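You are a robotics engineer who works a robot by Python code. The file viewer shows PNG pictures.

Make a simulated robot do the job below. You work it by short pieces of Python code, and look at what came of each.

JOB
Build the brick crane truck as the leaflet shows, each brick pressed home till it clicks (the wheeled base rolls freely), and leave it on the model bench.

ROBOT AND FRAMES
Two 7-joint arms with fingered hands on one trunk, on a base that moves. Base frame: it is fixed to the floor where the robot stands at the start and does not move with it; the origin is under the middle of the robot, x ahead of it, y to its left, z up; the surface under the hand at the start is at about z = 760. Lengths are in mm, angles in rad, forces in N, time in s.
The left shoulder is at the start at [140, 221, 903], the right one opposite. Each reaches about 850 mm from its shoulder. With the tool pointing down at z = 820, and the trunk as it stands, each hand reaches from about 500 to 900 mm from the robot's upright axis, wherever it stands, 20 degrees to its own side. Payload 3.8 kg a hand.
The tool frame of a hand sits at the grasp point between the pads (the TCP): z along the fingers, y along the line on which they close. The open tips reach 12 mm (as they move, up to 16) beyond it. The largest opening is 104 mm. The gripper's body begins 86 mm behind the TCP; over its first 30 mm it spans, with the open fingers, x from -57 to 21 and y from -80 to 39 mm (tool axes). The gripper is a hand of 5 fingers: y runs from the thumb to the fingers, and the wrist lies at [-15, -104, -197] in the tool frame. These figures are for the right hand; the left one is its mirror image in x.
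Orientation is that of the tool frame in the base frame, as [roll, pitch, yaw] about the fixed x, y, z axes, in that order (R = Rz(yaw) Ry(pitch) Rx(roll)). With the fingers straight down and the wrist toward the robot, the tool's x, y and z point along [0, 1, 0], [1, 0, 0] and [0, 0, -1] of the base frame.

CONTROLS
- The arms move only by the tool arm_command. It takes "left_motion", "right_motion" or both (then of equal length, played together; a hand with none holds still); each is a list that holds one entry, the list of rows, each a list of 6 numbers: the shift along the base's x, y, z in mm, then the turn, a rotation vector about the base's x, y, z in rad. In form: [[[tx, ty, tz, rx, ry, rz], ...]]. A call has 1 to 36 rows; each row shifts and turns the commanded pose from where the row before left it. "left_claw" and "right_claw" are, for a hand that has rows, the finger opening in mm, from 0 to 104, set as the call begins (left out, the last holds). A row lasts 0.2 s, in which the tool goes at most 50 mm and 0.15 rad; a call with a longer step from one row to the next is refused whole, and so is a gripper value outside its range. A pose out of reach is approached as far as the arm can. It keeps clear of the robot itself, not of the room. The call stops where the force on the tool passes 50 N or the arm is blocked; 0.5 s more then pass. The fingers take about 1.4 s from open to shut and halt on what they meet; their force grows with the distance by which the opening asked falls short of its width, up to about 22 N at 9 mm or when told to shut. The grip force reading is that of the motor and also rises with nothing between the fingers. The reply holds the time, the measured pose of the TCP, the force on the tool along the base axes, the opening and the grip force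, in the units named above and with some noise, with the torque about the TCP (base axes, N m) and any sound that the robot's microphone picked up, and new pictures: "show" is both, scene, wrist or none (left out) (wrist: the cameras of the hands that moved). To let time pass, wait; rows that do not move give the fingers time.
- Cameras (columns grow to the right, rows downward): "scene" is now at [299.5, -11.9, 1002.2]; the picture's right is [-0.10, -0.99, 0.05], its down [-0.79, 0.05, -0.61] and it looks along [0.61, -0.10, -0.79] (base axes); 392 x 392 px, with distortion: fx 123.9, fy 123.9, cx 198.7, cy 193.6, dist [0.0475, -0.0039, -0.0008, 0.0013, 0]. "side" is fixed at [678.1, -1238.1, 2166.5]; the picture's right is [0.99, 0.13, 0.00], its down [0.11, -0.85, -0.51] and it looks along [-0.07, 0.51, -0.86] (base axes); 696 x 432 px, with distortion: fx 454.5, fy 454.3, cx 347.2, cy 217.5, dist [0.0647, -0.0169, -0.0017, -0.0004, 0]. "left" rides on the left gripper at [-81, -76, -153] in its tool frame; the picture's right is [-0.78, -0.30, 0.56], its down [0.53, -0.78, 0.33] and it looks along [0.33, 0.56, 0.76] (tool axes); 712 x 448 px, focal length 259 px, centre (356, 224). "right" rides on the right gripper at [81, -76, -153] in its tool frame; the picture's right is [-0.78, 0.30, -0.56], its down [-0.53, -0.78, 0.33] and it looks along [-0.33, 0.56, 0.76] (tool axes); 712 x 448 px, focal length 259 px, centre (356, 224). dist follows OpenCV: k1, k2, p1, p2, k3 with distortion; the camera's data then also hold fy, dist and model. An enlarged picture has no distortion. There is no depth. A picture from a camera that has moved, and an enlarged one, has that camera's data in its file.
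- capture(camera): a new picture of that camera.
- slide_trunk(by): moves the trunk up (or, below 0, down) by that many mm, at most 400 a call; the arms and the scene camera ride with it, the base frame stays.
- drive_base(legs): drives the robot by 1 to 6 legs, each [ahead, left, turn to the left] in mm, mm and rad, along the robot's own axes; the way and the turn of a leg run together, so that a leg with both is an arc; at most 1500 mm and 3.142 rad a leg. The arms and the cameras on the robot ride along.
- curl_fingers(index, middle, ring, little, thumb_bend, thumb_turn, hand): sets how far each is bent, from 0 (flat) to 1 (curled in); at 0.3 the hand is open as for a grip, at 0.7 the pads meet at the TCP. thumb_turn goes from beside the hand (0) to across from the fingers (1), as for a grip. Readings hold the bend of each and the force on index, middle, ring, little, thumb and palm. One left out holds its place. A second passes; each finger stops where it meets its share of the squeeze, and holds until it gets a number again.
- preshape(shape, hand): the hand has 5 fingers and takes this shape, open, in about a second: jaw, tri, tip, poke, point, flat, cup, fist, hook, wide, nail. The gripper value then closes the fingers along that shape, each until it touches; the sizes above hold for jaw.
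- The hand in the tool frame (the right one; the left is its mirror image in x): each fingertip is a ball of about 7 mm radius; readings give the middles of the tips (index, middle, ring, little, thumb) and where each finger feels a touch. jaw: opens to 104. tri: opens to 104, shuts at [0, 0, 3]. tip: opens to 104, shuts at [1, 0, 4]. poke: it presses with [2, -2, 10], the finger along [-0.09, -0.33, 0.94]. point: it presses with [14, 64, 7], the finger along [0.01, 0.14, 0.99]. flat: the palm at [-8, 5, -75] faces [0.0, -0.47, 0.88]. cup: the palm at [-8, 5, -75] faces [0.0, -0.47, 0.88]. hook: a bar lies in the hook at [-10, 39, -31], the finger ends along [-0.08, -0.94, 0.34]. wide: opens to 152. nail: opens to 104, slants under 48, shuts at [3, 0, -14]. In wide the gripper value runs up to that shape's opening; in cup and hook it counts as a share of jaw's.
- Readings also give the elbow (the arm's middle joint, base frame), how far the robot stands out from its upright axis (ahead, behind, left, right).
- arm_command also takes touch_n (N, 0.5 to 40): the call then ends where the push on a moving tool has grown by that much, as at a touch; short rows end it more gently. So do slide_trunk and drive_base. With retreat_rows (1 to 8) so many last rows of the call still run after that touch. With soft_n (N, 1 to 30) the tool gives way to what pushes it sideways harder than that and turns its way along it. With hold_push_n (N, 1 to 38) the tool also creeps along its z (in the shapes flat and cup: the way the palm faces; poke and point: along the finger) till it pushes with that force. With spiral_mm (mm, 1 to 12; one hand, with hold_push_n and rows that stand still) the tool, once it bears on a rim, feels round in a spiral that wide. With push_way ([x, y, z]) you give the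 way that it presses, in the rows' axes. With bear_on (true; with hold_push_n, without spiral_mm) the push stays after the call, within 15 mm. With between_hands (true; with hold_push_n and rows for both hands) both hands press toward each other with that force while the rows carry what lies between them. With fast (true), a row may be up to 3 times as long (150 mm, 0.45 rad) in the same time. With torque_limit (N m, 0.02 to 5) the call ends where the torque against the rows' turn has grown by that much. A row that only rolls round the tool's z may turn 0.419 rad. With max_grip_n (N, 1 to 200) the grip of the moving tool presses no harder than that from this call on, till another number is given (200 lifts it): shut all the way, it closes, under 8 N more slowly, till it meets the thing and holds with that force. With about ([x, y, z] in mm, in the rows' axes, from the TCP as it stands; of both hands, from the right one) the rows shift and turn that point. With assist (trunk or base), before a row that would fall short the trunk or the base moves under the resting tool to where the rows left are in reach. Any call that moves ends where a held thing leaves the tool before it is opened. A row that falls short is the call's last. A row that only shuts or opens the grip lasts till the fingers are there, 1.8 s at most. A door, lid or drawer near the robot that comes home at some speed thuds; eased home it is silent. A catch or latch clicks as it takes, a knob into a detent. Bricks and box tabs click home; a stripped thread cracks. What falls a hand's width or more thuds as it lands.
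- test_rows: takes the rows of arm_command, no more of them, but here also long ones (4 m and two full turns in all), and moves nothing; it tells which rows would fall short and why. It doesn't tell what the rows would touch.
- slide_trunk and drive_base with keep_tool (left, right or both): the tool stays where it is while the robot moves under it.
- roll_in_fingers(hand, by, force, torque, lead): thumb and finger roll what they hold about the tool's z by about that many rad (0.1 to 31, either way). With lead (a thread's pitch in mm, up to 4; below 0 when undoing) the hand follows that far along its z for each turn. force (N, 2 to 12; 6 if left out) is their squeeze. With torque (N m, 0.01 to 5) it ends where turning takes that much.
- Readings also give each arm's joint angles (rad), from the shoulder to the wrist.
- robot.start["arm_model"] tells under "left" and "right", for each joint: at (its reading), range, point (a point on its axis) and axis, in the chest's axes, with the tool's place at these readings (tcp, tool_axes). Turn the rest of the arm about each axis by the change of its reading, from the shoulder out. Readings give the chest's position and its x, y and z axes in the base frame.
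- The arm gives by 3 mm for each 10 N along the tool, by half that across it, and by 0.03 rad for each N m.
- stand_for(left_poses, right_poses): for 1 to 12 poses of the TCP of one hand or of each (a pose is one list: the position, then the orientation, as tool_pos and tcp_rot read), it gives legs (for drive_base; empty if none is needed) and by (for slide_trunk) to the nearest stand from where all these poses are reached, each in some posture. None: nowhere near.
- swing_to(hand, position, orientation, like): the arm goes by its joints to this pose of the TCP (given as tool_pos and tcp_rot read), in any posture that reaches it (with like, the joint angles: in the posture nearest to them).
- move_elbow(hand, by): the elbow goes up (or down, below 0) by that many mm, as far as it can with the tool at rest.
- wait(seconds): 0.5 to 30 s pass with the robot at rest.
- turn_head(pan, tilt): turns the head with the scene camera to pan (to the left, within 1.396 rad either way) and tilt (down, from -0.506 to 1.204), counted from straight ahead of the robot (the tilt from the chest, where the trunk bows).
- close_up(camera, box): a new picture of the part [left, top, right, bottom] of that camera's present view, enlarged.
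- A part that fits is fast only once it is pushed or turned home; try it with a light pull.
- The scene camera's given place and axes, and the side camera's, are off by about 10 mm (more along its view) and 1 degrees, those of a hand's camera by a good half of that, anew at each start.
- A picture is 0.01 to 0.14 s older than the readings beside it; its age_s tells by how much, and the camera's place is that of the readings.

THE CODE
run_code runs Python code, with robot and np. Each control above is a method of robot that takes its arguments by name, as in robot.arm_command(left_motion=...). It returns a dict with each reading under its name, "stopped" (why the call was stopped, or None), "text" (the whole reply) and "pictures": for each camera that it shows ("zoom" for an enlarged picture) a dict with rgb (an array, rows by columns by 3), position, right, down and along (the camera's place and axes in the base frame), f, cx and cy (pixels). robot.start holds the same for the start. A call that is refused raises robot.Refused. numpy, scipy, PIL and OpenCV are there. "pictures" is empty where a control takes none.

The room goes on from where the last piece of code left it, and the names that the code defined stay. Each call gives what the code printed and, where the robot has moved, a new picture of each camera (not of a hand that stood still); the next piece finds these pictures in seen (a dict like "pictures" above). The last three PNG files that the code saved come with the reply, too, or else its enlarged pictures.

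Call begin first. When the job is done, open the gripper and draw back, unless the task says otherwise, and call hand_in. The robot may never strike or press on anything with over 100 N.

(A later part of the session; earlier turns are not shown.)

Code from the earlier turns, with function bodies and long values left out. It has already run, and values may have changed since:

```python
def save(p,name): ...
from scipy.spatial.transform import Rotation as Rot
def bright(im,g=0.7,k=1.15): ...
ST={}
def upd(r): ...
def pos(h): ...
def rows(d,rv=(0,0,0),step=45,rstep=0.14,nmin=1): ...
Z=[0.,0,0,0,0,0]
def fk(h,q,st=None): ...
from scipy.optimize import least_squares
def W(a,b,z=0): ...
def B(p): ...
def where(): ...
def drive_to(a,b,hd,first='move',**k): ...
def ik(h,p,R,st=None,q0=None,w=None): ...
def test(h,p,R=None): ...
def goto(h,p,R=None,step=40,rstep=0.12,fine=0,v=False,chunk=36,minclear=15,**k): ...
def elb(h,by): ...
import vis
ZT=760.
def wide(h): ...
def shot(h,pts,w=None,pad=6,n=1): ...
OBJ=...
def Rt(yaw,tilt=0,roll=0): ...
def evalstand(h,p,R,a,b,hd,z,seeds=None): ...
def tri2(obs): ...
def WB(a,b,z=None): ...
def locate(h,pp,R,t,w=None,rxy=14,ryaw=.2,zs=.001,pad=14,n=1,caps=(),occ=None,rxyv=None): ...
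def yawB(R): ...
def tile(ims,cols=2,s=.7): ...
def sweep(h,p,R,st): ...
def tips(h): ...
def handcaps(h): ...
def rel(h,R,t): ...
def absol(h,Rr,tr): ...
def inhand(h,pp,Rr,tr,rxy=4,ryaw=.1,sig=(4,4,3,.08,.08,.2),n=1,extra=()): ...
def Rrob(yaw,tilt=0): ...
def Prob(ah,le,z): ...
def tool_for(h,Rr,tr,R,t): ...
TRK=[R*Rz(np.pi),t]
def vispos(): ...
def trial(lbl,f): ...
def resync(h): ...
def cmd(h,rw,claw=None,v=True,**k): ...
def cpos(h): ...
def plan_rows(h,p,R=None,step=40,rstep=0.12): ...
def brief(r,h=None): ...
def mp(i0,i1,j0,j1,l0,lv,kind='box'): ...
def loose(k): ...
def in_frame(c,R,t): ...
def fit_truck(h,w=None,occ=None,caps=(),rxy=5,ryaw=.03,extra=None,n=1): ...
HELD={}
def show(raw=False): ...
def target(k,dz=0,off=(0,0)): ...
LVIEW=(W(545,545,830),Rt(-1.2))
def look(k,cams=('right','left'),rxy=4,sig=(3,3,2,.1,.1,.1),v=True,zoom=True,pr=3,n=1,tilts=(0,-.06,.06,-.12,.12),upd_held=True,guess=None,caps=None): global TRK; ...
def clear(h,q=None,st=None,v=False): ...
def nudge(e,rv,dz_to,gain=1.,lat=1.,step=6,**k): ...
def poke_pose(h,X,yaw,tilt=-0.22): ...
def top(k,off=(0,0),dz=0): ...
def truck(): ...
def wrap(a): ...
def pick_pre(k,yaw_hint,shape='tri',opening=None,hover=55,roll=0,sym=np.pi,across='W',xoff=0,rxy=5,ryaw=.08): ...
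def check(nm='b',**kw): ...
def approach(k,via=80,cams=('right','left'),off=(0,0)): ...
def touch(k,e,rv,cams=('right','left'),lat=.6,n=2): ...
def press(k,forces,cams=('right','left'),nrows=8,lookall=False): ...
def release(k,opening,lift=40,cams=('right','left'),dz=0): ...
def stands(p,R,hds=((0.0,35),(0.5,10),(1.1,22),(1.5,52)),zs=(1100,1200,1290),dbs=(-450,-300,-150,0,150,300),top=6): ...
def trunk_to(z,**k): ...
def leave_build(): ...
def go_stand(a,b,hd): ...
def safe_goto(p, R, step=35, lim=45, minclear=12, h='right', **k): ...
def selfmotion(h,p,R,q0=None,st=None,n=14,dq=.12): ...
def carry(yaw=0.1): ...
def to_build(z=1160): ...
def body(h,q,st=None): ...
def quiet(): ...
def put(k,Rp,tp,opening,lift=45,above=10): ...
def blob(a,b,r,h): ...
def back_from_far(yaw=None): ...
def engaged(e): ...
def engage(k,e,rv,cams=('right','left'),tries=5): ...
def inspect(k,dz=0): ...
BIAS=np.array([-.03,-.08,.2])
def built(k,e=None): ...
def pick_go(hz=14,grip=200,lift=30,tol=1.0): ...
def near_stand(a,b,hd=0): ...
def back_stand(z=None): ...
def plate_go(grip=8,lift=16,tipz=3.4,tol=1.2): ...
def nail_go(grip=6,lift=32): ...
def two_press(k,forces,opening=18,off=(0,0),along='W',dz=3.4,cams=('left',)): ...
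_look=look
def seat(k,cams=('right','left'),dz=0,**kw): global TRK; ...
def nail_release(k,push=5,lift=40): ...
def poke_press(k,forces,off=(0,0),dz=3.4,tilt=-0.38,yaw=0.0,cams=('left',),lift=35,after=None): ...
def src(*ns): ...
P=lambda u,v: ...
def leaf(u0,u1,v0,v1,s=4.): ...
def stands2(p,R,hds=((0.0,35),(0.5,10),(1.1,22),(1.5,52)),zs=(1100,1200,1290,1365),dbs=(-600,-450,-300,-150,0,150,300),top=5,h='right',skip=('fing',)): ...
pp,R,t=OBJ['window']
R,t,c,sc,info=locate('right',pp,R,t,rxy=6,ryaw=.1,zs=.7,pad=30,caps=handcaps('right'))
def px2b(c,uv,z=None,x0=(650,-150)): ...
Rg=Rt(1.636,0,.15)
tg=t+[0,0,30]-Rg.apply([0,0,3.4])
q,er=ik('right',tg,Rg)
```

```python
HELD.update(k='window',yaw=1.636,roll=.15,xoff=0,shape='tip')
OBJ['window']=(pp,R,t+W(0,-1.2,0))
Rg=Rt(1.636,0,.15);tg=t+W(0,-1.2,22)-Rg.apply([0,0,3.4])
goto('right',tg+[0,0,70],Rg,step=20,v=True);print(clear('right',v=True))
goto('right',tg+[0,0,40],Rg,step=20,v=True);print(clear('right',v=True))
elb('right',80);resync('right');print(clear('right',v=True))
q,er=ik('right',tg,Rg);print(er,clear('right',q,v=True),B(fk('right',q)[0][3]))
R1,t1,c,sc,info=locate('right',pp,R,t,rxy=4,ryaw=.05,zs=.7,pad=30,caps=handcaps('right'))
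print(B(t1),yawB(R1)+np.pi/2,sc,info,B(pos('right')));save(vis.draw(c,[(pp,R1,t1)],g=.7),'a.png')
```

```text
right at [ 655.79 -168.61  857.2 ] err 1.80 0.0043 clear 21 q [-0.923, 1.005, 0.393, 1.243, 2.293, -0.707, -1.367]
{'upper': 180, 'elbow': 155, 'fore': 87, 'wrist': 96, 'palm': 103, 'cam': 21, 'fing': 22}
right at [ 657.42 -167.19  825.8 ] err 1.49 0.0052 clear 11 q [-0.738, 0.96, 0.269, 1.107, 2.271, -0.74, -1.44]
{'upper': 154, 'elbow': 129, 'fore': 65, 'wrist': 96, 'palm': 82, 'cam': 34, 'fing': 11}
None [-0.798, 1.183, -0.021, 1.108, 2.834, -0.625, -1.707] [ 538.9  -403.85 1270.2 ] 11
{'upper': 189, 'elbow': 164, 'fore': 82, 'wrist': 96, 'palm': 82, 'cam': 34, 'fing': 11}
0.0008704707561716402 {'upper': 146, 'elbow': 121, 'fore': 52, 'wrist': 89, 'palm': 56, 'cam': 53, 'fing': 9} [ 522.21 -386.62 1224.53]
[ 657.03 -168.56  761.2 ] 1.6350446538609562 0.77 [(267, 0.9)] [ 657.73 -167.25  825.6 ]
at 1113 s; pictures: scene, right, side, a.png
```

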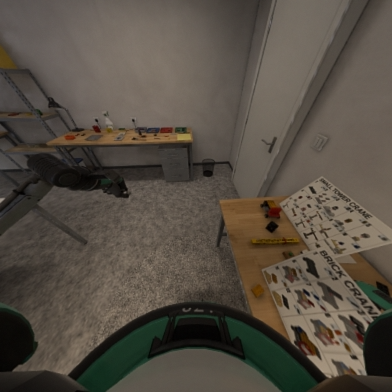

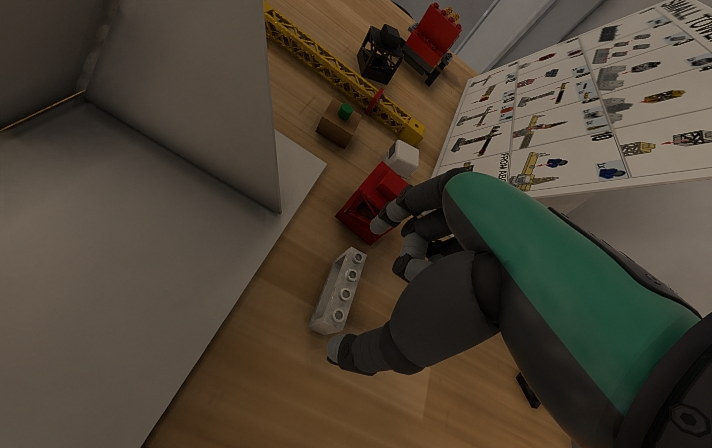

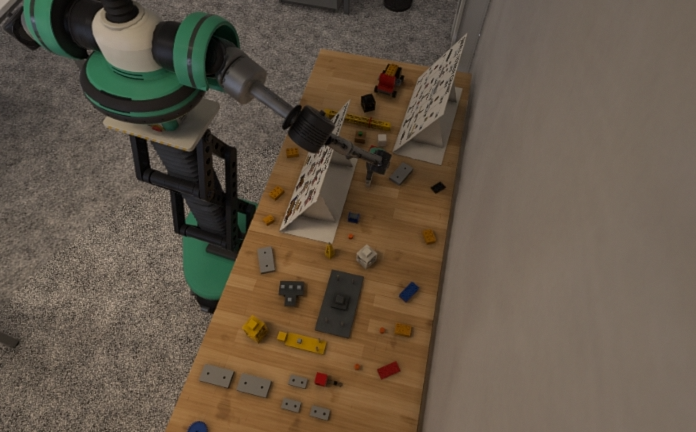

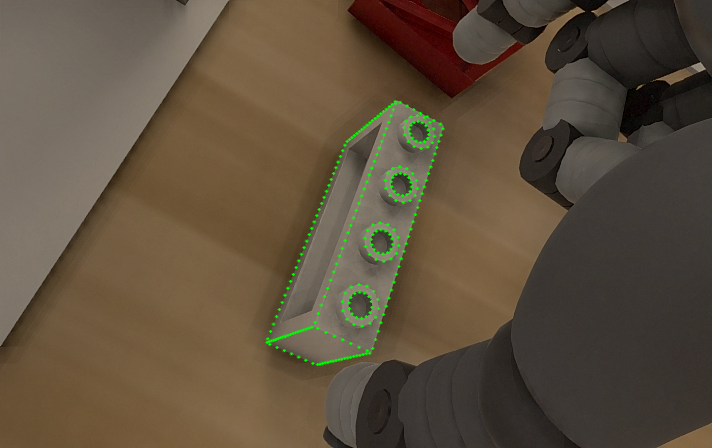

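```python
OBJ['window']=(pp,R1,t1+W(0,-.8,0))
pick_go(hz=22,lift=35,tol=.9)
print(clear('right',v=True),ST['right_joint angles'])
```

```text
at grasp: off [-0.18  2.28  1.  ] [(282, 0.87)] 9
at grasp: off [0.35 0.95 0.05] [(282, 0.87)] 8
right t 1119.4 B [ 658.11 -168.61  786.1 ] F [-0.2, -0.2, 0.1] M [-0.01, -0.02, -0.01] open 53.8 ff [21.4, 0.0, 0.1, 0.0, 21.4, 0.1] stop: 
inhand sc 0.72 [(244, 0.91)] t_rel [-2.54 -3.32 23.52] tilt(world) [ 0. -0.] yaw 0.069 sd [0.23 0.35 0.47 0.01 0.   0.  ]
{'upper': 160, 'elbow': 135, 'fore': 67, 'wrist': 97, 'palm': 76, 'cam': 37, 'fing': 18} [-0.742, 1.03, 0.161, 1.091, 2.424, -0.702, -1.51]
at 1121 s; pictures: scene, right, side, b.png
```

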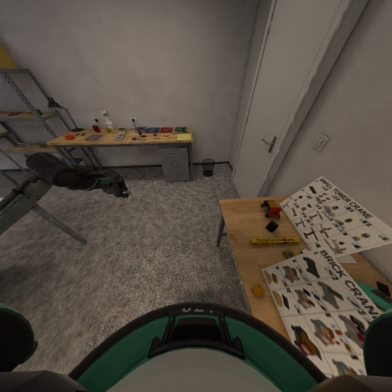

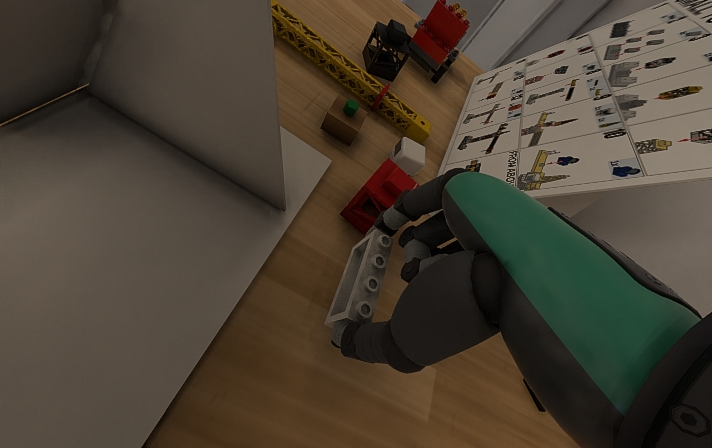

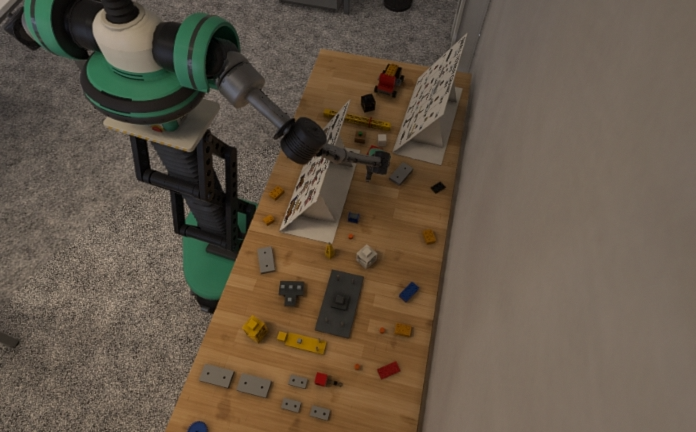

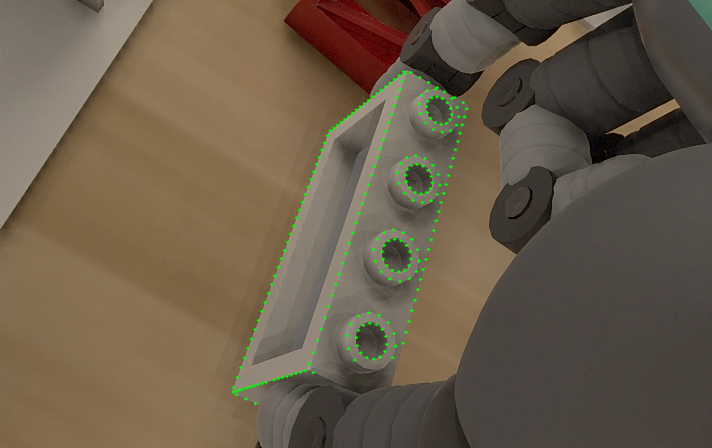

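```python
safe_goto(W(690,-180,870),None,lim=40,step=25)
safe_goto(W(710,-180,1000),None,lim=40)
safe_goto(W(700,-160,1140),None,lim=30)
w=where();drive_to(-150,w[1],w[2]);resync('right');resync('left')
elb('right',-200);resync('right')
goto('right',Prob(490,-170,1145),Rrob(.1)*Rot.identity(),step=30,chunk=4,v=True)
check()
```

```text
right at [ 688.55 -180.06  869.6 ] {'upper': 177, 'elbow': 152, 'fore': 107, 'wrist': 132, 'palm': 128, 'cam': 54, 'fing': 52} [-0.862, 1.019, 0.414, 1.103, 2.3, -0.833, -1.422]
right at [ 710.51 -180.62 1000.1 ] {'upper': 187, 'elbow': 162, 'fore': 169, 'wrist': 156, 'palm': 156, 'cam': 139, 'fing': 135} [-0.984, 0.873, 0.984, 1.361, 1.878, -1.15, -1.066]
right at [ 698.45 -158.59 1140.9 ] {'upper': 176, 'elbow': 151, 'fore': 184, 'wrist': 167, 'palm': 183, 'cam': 253, 'fing': 161} [-0.848, 0.864, 1.312, 1.569, 1.665, -1.522, -0.745]
drive -> [-155.39 -314.9     1.49] stop: None []
None [-0.103, 0.707, 1.279, 1.567, 1.089, -1.998, -0.84] [ 276.96 -351.16 1163.5 ] 107
right at [  52.1  159.2 1147.6] err 2.94 0.0071 clear 274 q [0.581, 0.588, -0.454, 2.035, 0.546, -1.644, 0.538]
inhand sc 0.67 [(243, 0.93)] t_rel [-2.58 -2.38 24.61] tilt(world) [-0.15  0.02] yaw 0.025 sd [0.31 0.39 0.46 0.01 0.   0.  ]
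at 1137 s; pictures: scene, right, left, side, b.png
```

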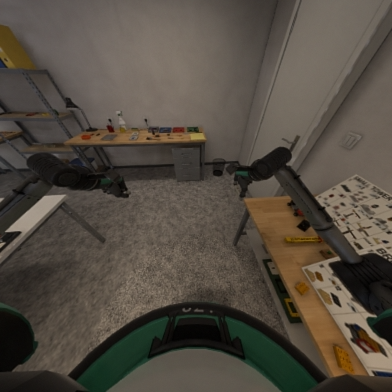

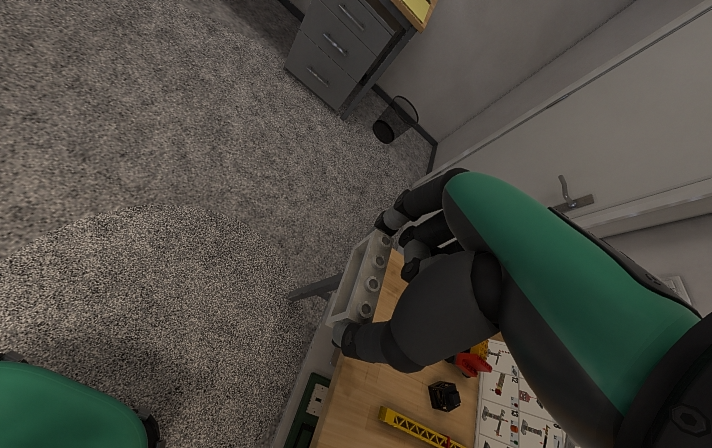

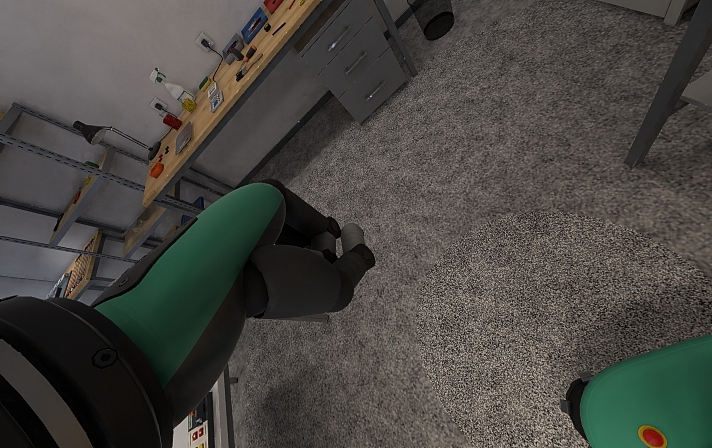

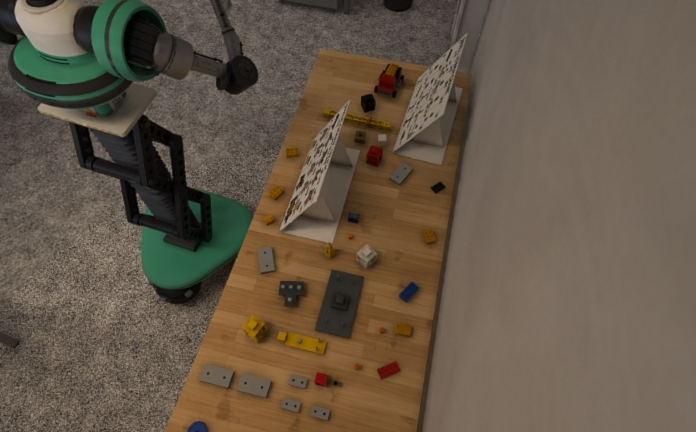

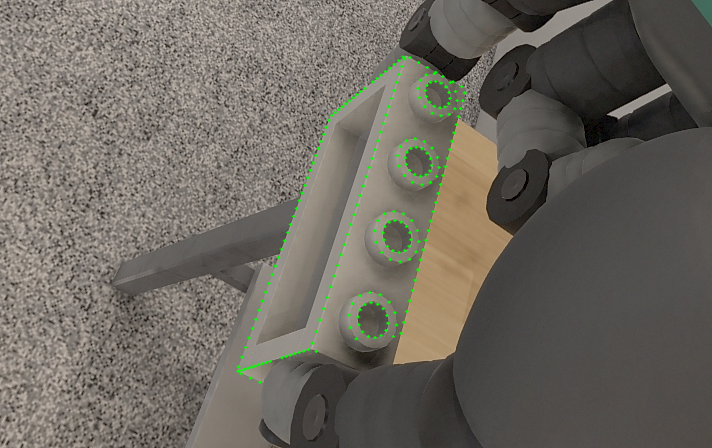

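```python
to_build()
check()
p,Rg=target('window',70,(12,0))
goto('right',np.r_[p[:2],max(p[2],pos('right')[2])],Rg,step=30,chunk=4)
goto('right',p,Rg,step=25,v=True);cmd('right',[Z]*2,v=False)
e,rv=look('window',rxy=7)
Rp,tp=HELD['last'];pp=loose('window')
wl=wide('left');cz=shot('left',Rp.apply(vis.corners(pp))+tp,wl,pad=8,n=2)
save(bright(cz.rgb.astype(np.uint8)),'c.png');show()
```

```text
drive -> [ -71.98 -311.86    0.01] stop: None []
drive -> [-66.99 401.3    0.01] stop: None []
drive -> [ -3.59 410.09   0.  ] stop: None []
trunk 1158.9 stop: None clear 433 106
left at [508.77 608.79 915.8 ] err 4.54 0.0090 clear 298 q [0.693, 0.799, -0.398, 1.897, 1.154, -1.393, -0.222]
build [484.19 243.72 939.2 ] [0.6, 0.564, -0.363, 2.189, 0.503, -1.735, 0.527] 104 188
inhand sc 0.68 [(240, 0.9)] t_rel [-2.82 -1.76 24.33] tilt(world) [0.   0.15] yaw -1.47 sd [0.42 0.3  0.49 0.   0.01 0.01]
right at [622.3  254.92 906.6 ] err 0.72 0.0058 clear 82 q [0.822, 0.351, -0.415, 1.614, 0.379, -1.485, 0.59]
err L,W,z [14.73  0.38 70.38] rot [-0.002, 0.002, 0.002] | truck [628.3  323.48 792.57] [('r', 0.71, 0.86), ('l', 0.57, 0.53)] piece 0.69 [(211, 0.92), (109, 0.75)] sd [0.14 0.17 0.1 ]
at 1159 s; pictures: scene, right, left, side, c.png, a.png, b.png
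```

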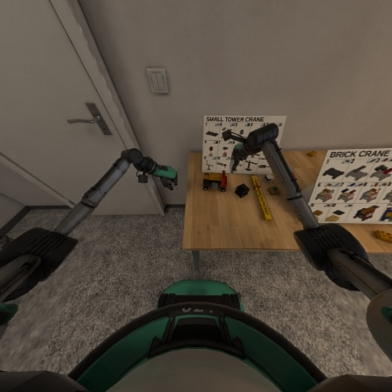

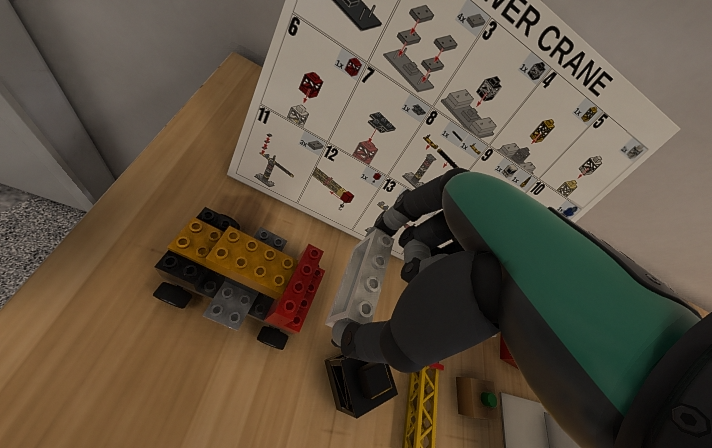

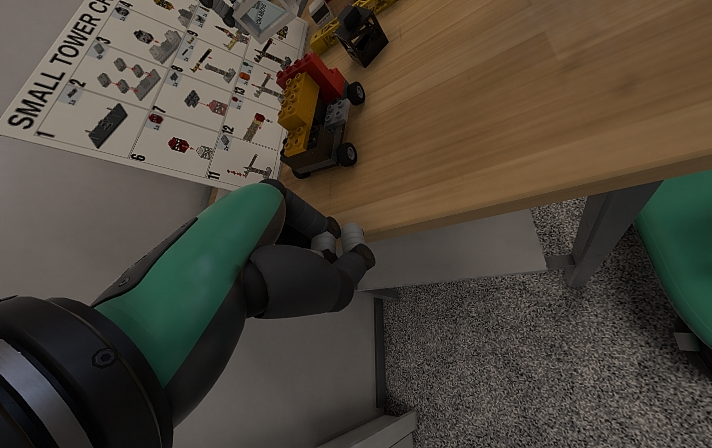

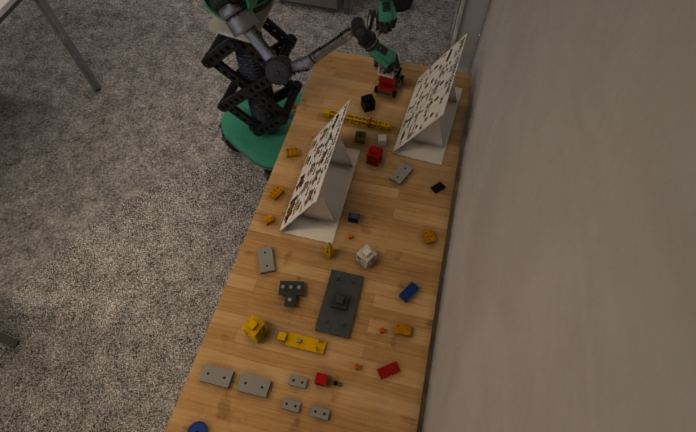

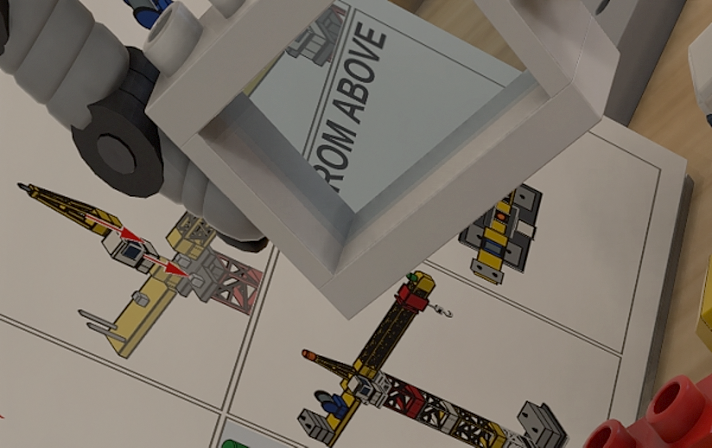

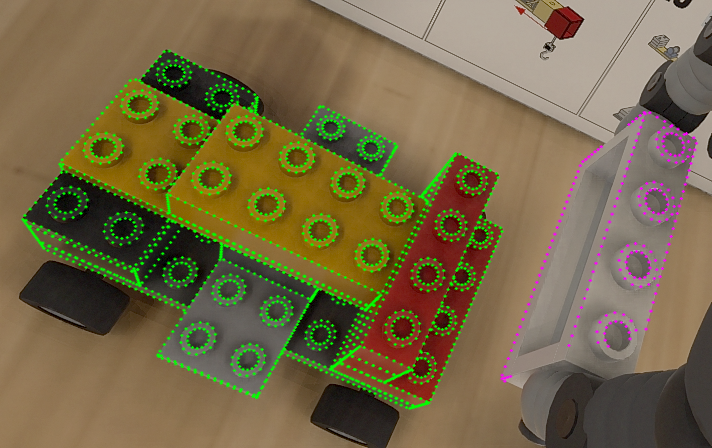

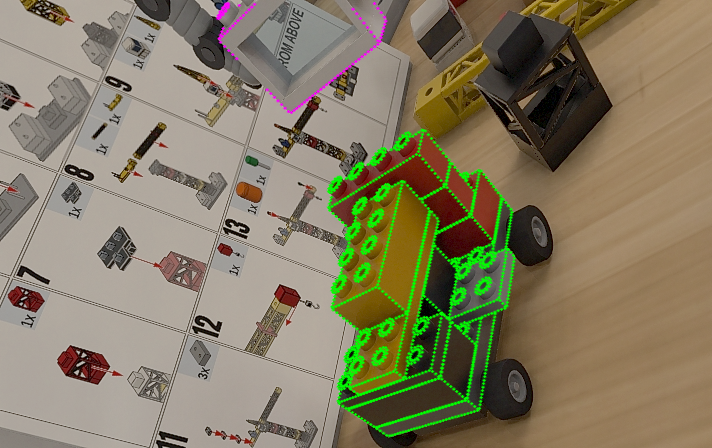

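```python
def left_hover(X,yaw=-1.25,tilt=-0.38,dz=30):
    if ST['left_shape']!='poke': upd(robot.preshape(shape='poke',hand='left'))
    Rg=Rt(yaw,tilt);tip=np.array(ST['left_fingertips'][0]);p=X-Rg.apply(tip)
    goto('left',p+W(-20,70,dz+25),Rg,step=30,chunk=3)
    tip=np.array(ST['left_fingertips'][0]);p=X-Rg.apply(tip)
    goto('left',p+[0,0,dz],Rg,step=20,chunk=3,v=True);cmd('left',[Z]*2,v=False)
    return Rg
def Tw(L,Wd,z): return TRK[0].apply([L,Wd,z])+TRK[1]
goto('left',LVIEW[0]+[0,0,60],None)
Rl=left_hover(Tw(-48,0,32+7.5),dz=35)
print(ST['left_fingertips'],clear('left',v=True))
```

```text
left at [633.91 372.92 867.4 ] err 3.05 0.0070 clear 98 q [1.012, 0.115, -0.56, 0.988, 1.316, -1.082, -1.009]
[[-2.4, 1.3, 3.2], [8.9, -5.1, -47.6], [25.4, -6.6, -55.0], [37.6, -8.7, -61.7], [-6.0, -3.0, -41.1]] {'upper': 490, 'elbow': 465, 'fore': 220, 'wrist': 202, 'palm': 125, 'cam': 119, 'fing': 97}
at 1165 s; pictures: scene, left, side
```

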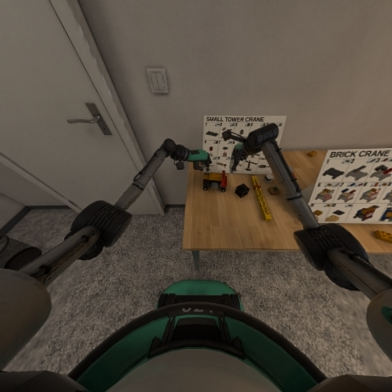

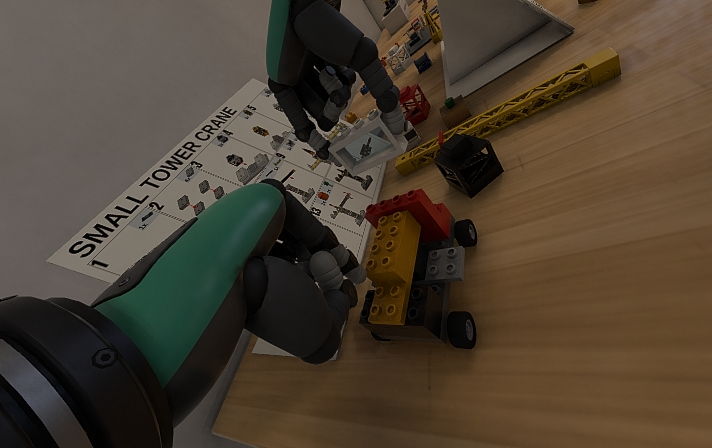

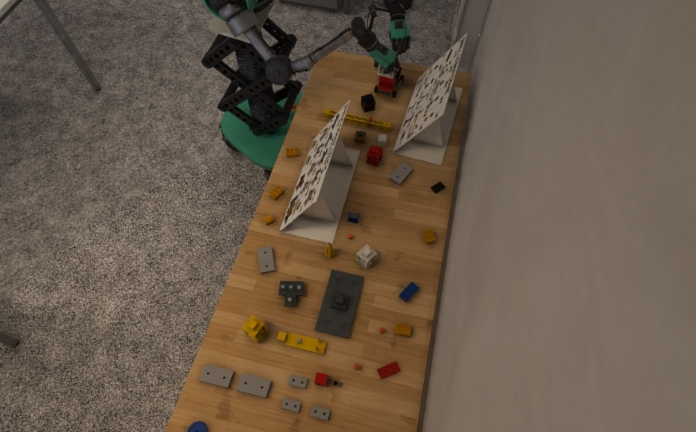

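```python
def allcaps(): return handcaps('right')+(handcaps('left') if np.linalg.norm(pos('left')-TRK[1])<170 else [])
def look(k,cams=('right','left'),**kw):
    kw.setdefault('caps',allcaps());return _look(k,cams,**kw)
def left_down(L,Wd,z,Rg,f=6):
    for dz in (12,):
        R1,t1,c,sc,info=fit_truck('left',None,None,allcaps(),rxy=6)
        X=R1.apply([L,Wd,z+7.5])+t1;d=X+[0,0,dz]-tips('left')[0]
        print('truck by left',B(t1),sc,info,'move',d)
        cmd('left',rows(d,step=8)+[Z,Z],v=False)
    R1,t1,c,sc,info=fit_truck('left',None,None,allcaps(),rxy=4)
    X=R1.apply([L,Wd,z+7.5])+t1;d=X-tips('left')[0];print('left tip off',d,sc,info)
    cmd('left',rows(np.r_[d[:2]*.7,-4],step=4),v=False)
    r=cmd('left',rows([0,0,d[2]+4-4],step=1.5),touch_n=2,v=False)
    r=cmd('left',[Z]*8,hold_push_n=f,push_way=[0,0,-1],bear_on=True)
    R1,t1,c,sc,info=fit_truck('left',None,None,allcaps(),rxy=4)
    print('tip in truck',R1.inv().apply(tips('left')[0]-t1).round(1),B(t1),info)
left_down(-48,0,32,Rl)
e,rv=look('window',rxy=5);show()
```

```text
truck by left [627.66 326.63 792.38] 0.67 [(1797, 0.72)] move [  1.75   4.54 -21.07]
left tip off [ -1.23  -0.71 -13.66] 0.67 [(1622, 0.73)]
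left t 1171.7 B [636.55 377.4  832.8 ] F [-1.7, 0.8, 5.8] M [-0.05, 0.02, 0.01] open 0.0 ff [6.1, 0.0, 0.0, 0.0, 0.0, 0.0] stop: 
tip in truck [-47.2   1.4  39.1] [627.85 327.68 791.03] [(1502, 0.7)]
err L,W,z [16.65 -0.28 70.79] rot [-0.003, 0.002, -0.001] | truck [628.44 326.08 792.29] [('r', 0.68, 0.84), ('l', 0.42, 0.52)] piece 0.7 [(210, 0.93), (205, 0.82)] sd [0.13 0.13 0.06]
at 1172 s; pictures: scene, left, side, a.png, b.png
```

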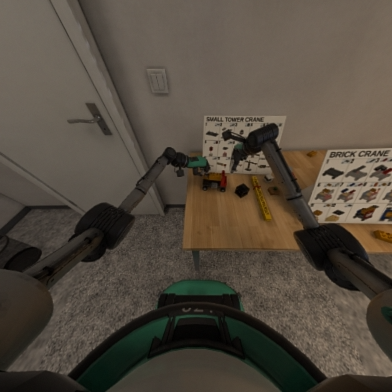

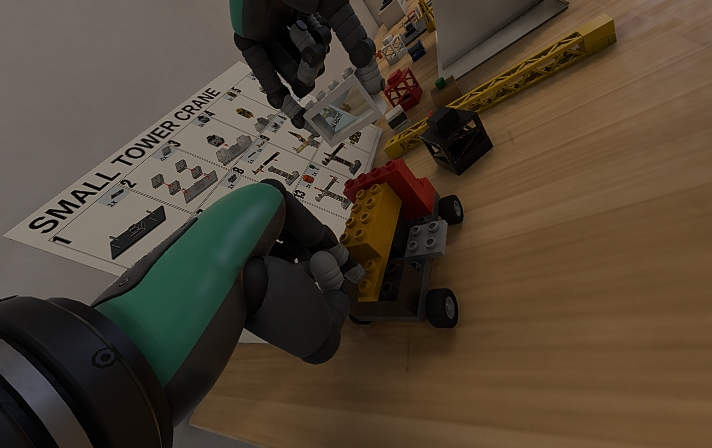

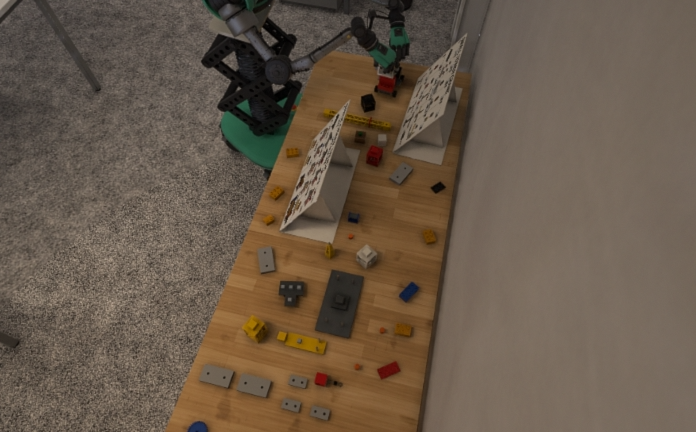

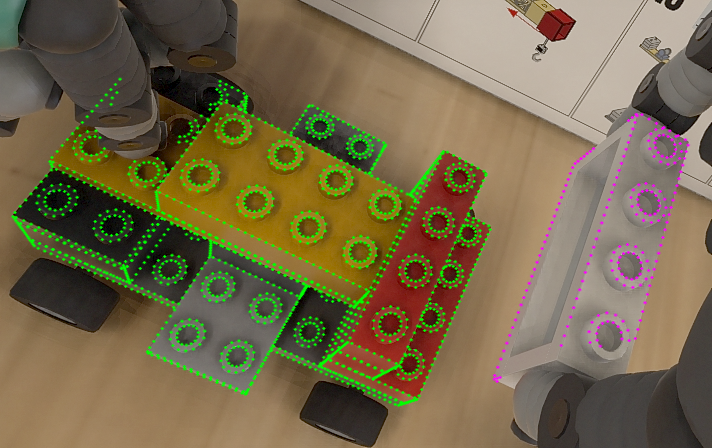

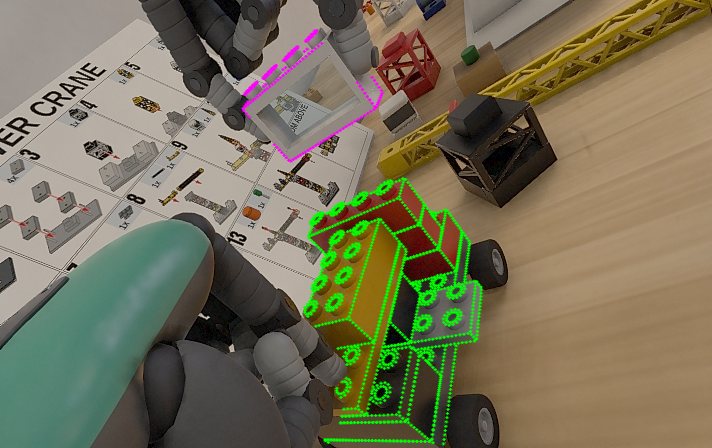

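```python
e,rv=approach('window',via=45,off=(4.5,0));show()
```

```text
err L,W,z [ 5.97  0.52 25.19] rot [-0.002, 0.004, 0.0] | truck [628.21 326.9  791.19] [('r', 0.62, 0.86), ('l', 0.58, 0.63)] piece 0.68 [(208, 0.93), (168, 0.88)] sd [0.13 0.15 0.08]
err L,W,z [ 2.46  0.04 13.85] rot [0.001, -0.011, 0.003] | truck [627.67 324.54 792.58] [('r', 0.67, 0.87), ('l', 0.57, 0.65)] piece 0.7 [(163, 0.91), (161, 0.94)] sd [0.35 0.17 0.09]
err L,W,z [2.31 0.32 8.55] rot [-0.001, -0.005, 0.003] | truck [627.11 324.53 792.72] [('r', 0.65, 0.86), ('l', 0.57, 0.67)] piece 0.68 [(172, 0.93), (164, 0.92)] sd [0.32 0.16 0.09]
at 1178 s; pictures: scene, right, side, a.png, b.png
```

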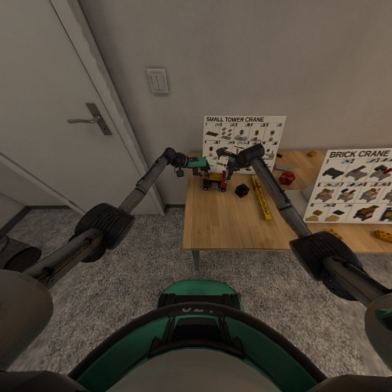

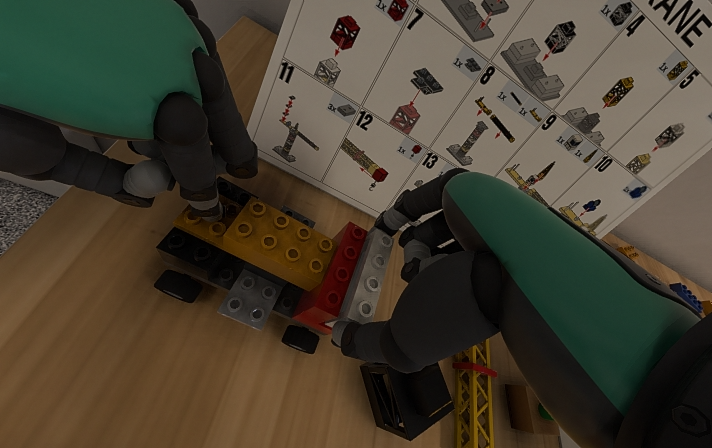

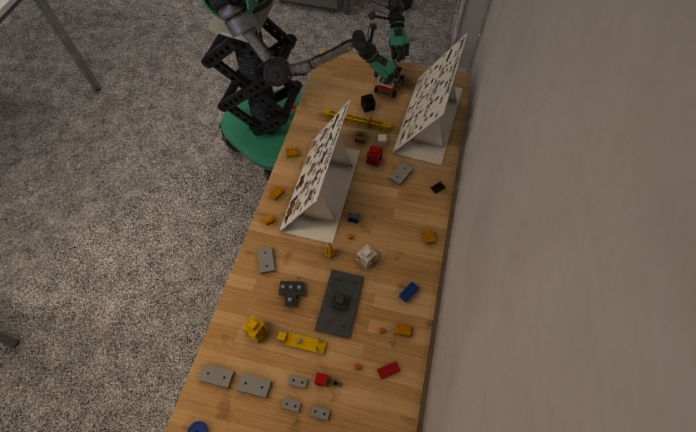

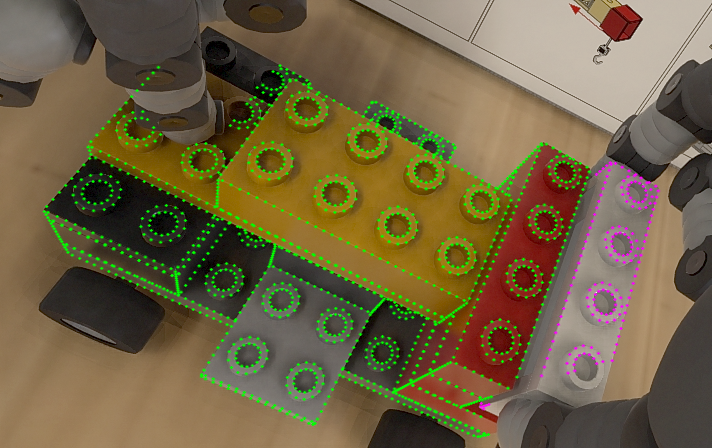

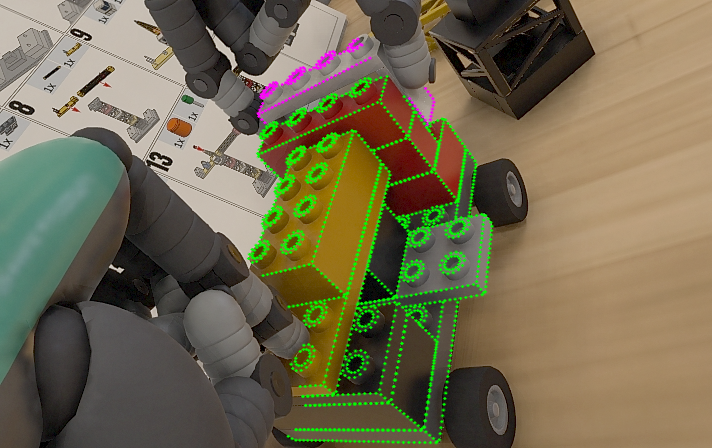

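```python
nudge(e+[.3,0,0],rv*[1,.5,1],7.5,lat=1.);e,rv=look('window')
print(ST['right_wrist_force'],ST['left_wrist_force'])
e,rv=touch('window',e-BIAS*[1,1,0],rv);show()
```

```text
err L,W,z [0.29 1.03 7.74] rot [-0.001, -0.005, 0.003] | truck [627.34 324.23 791.56] [('r', 0.63, 0.86), ('l', 0.57, 0.65)] piece 0.7 [(165, 0.96), (155, 0.88)] sd [0.4  0.18 0.09]
[0.3, 0.4, -0.3] [-0.9, 0.4, 5.7]
touch F [0.0, -0.3, -1.0] stopped []
err L,W,z [0.34 0.14 3.96] rot [0.0, -0.011, 0.002] | truck [627.91 324.46 792.74] [('r', 0.65, 0.86), ('l', 0.57, 0.66)] piece 0.71 [(174, 0.97), (162, 0.88)] sd [0.34 0.17 0.09]
at 1181 s; pictures: scene, right, side, a.png, b.png
```

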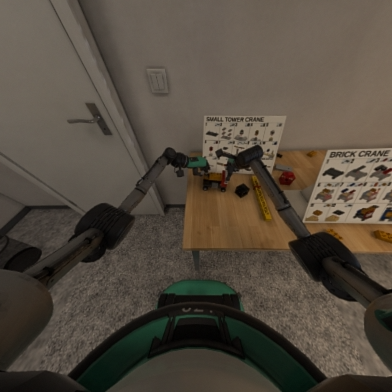

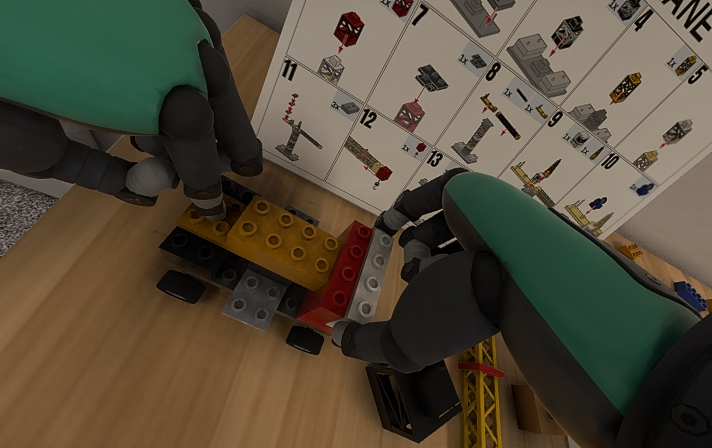

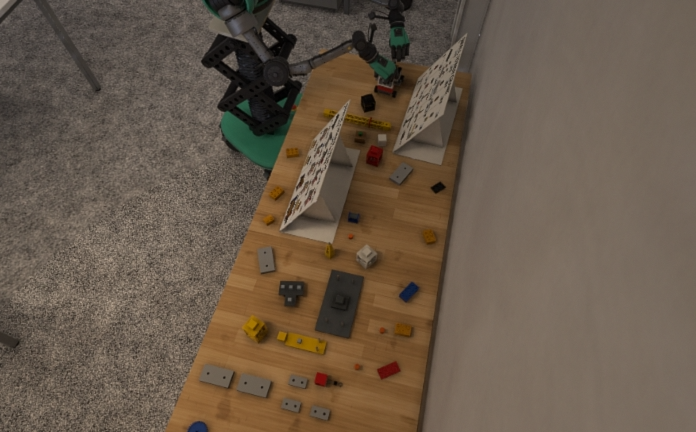

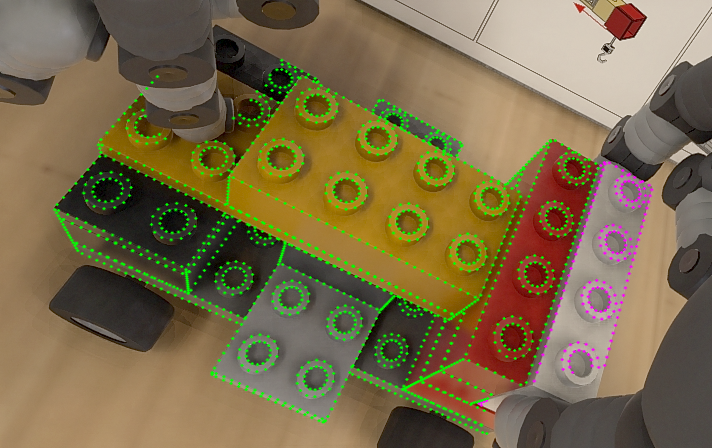

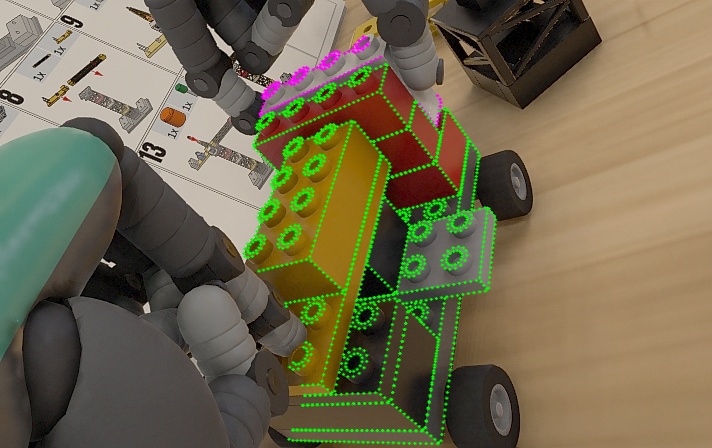

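```python
ok,e,rv=press('window',(5,10,15,20),lookall=True);print(ok,ST['left_wrist_force']);show()
```

```text
right t 1183.4 B [624.15 270.9  839.8 ] F [-1.7, 0.9, 4.9] M [-0.01, 0.04, -0.01] open 53.6 ff [19.5, 0.0, 0.0, 0.0, 21.2, 0.0] stop: 
err L,W,z [0.08 0.14 3.62] rot [0.002, -0.015, 0.003] | truck [628.98 324.96 791.53] [('r', 0.62, 0.88), ('l', 0.59, 0.68)] piece 0.67 [(178, 0.97), (166, 0.91)] sd [0.34 0.16 0.09]
right t 1185.2 B [622.88 271.34 838.8 ] F [-1.5, -0.7, 10.6] M [-0.02, 0.07, 0.01] open 53.3 ff [20.2, 0.1, 0.1, 0.0, 21.1, 0.1] stop: 
err L,W,z [0.13 0.2  3.25] rot [0.006, -0.015, 0.002] | truck [629.35 325.46 791.85] [('r', 0.66, 0.87), ('l', 0.61, 0.68)] piece 0.71 [(187, 0.93), (169, 0.88)] sd [0.34 0.17 0.09]
right t 1187.0 B [622.95 271.55 835.4 ] F [-2.1, -0.6, 14.9] M [0.04, 0.15, 0.0] open 53.2 ff [20.3, 0.0, 0.0, 0.0, 21.9, 0.1] stop: 
   > heard: click
err L,W,z [0.14 0.26 0.48] rot [0.004, -0.01, 0.003] | truck [628.57 325.78 792.77] [('r', 0.67, 0.87), ('l', 0.6, 0.68)] piece 0.71 [(181, 0.95), (146, 0.93)] sd [0.38 0.18 0.1 ]
True [0.0, 0.5, 5.4]
at 1187 s; pictures: scene, right, side, a.png, b.png
```

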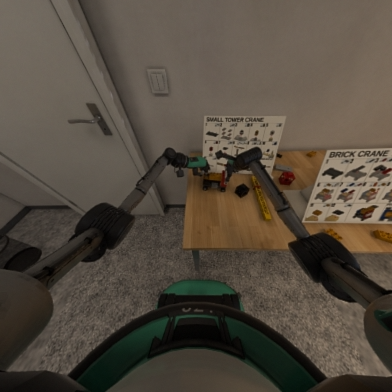

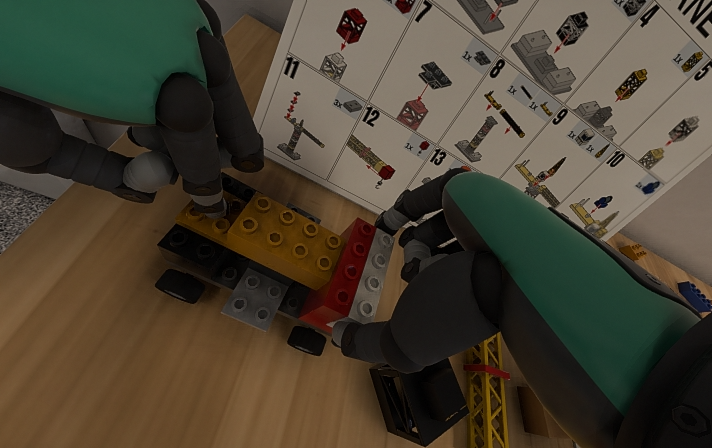

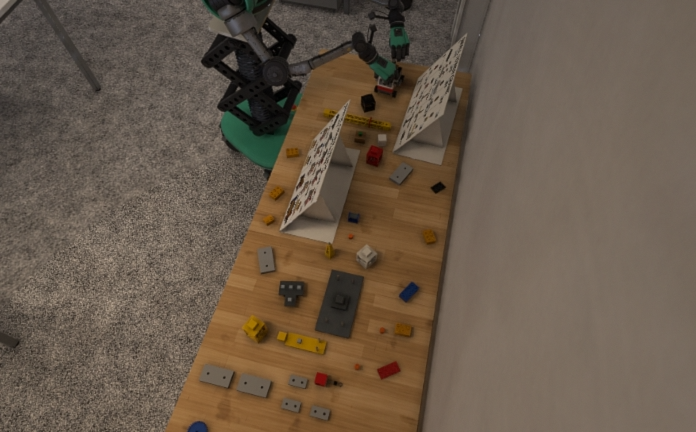

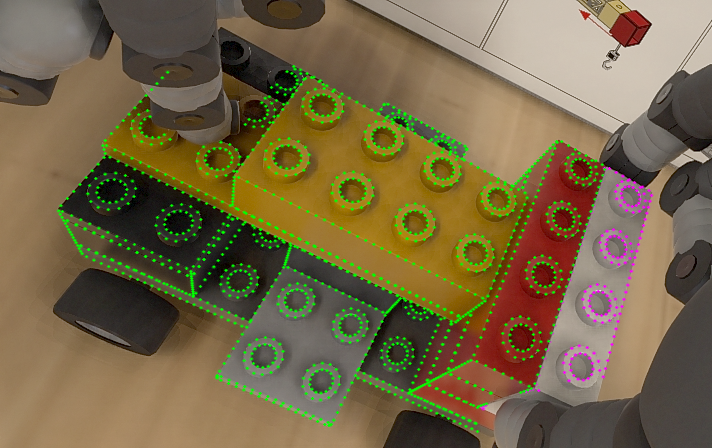

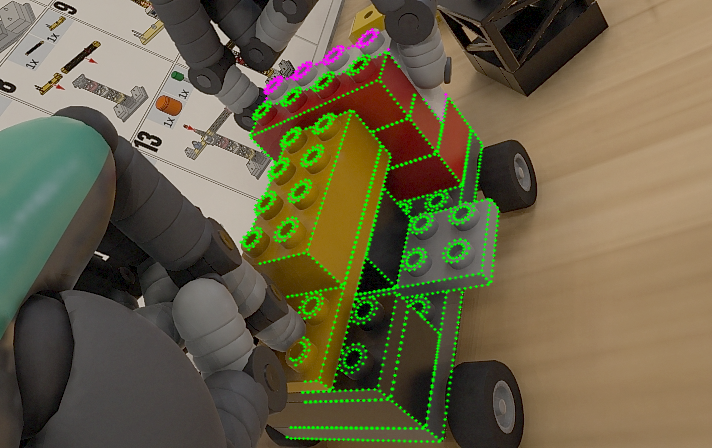

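```python
e,rv=release('window',78,lift=55);built('window',e)
def left_off(lift=35):
    cmd('left',[Z]*5,hold_push_n=1,push_way=[0,0,-1],v=False)
    cmd('left',rows([0,0,lift],step=7),v=False)
    goto('left',pos('left')+W(-30,90,20),None,step=30)
left_off()
e,rv=inspect('window');built('window',e);show()
pp,R,t=OBJ['blue']
stands2(t+[0,0,17],Rt(1.056),dbs=(-450,-300,-200,-100,0,150),skip=())
```

```text
right t 1193.2 B [622.25 271.56 891.  ] F [0.4, 0.4, 0.3] M [0.0, 0.01, 0.03] open 78.1 ff [0.1, 0.1, 0.1, 0.1, 0.0, 0.0] stop: 
err L,W,z [-0.03  0.1   0.62] rot [0.002, -0.007, -0.0] | truck [628.23 325.4  791.61] [('r', 0.68, 0.87), ('l', 0.63, 0.67)] piece 0.78 [(222, 0.99), (184, 0.97)] sd [0.28 0.13 0.08]
err L,W,z [0.12 0.12 0.61] rot [0.001, -0.009, 0.0] | truck [627.76 324.55 793.04] [('r', 0.71, 0.83), ('l', 0.7, 0.69)] piece 0 [(234, 0.99), (190, 0.95)] sd [0.26 0.14 0.09]
(1.5, 52, -770, 1100, 580, [(80, 985, 0.7), (41, 946, 0.8), (33, 938, 0.7), (92, 1064, 0.5), (92, 1147, 0.7)], {'wrist': 74, 'palm': 46, 'cam': 68, 'fing': 29})
(1.5, 52, -670, 1100, 580, [(73, 978, 0.6), (39, 944, 0.7), (32, 937, 0.6), (92, 1030, 0.4), (92, 1147, 0.7)], {'wrist': 74, 'palm': 46, 'cam': 68, 'fing': 29})
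at 1199 s; pictures: scene, right, left, side, a.png, b.png
```

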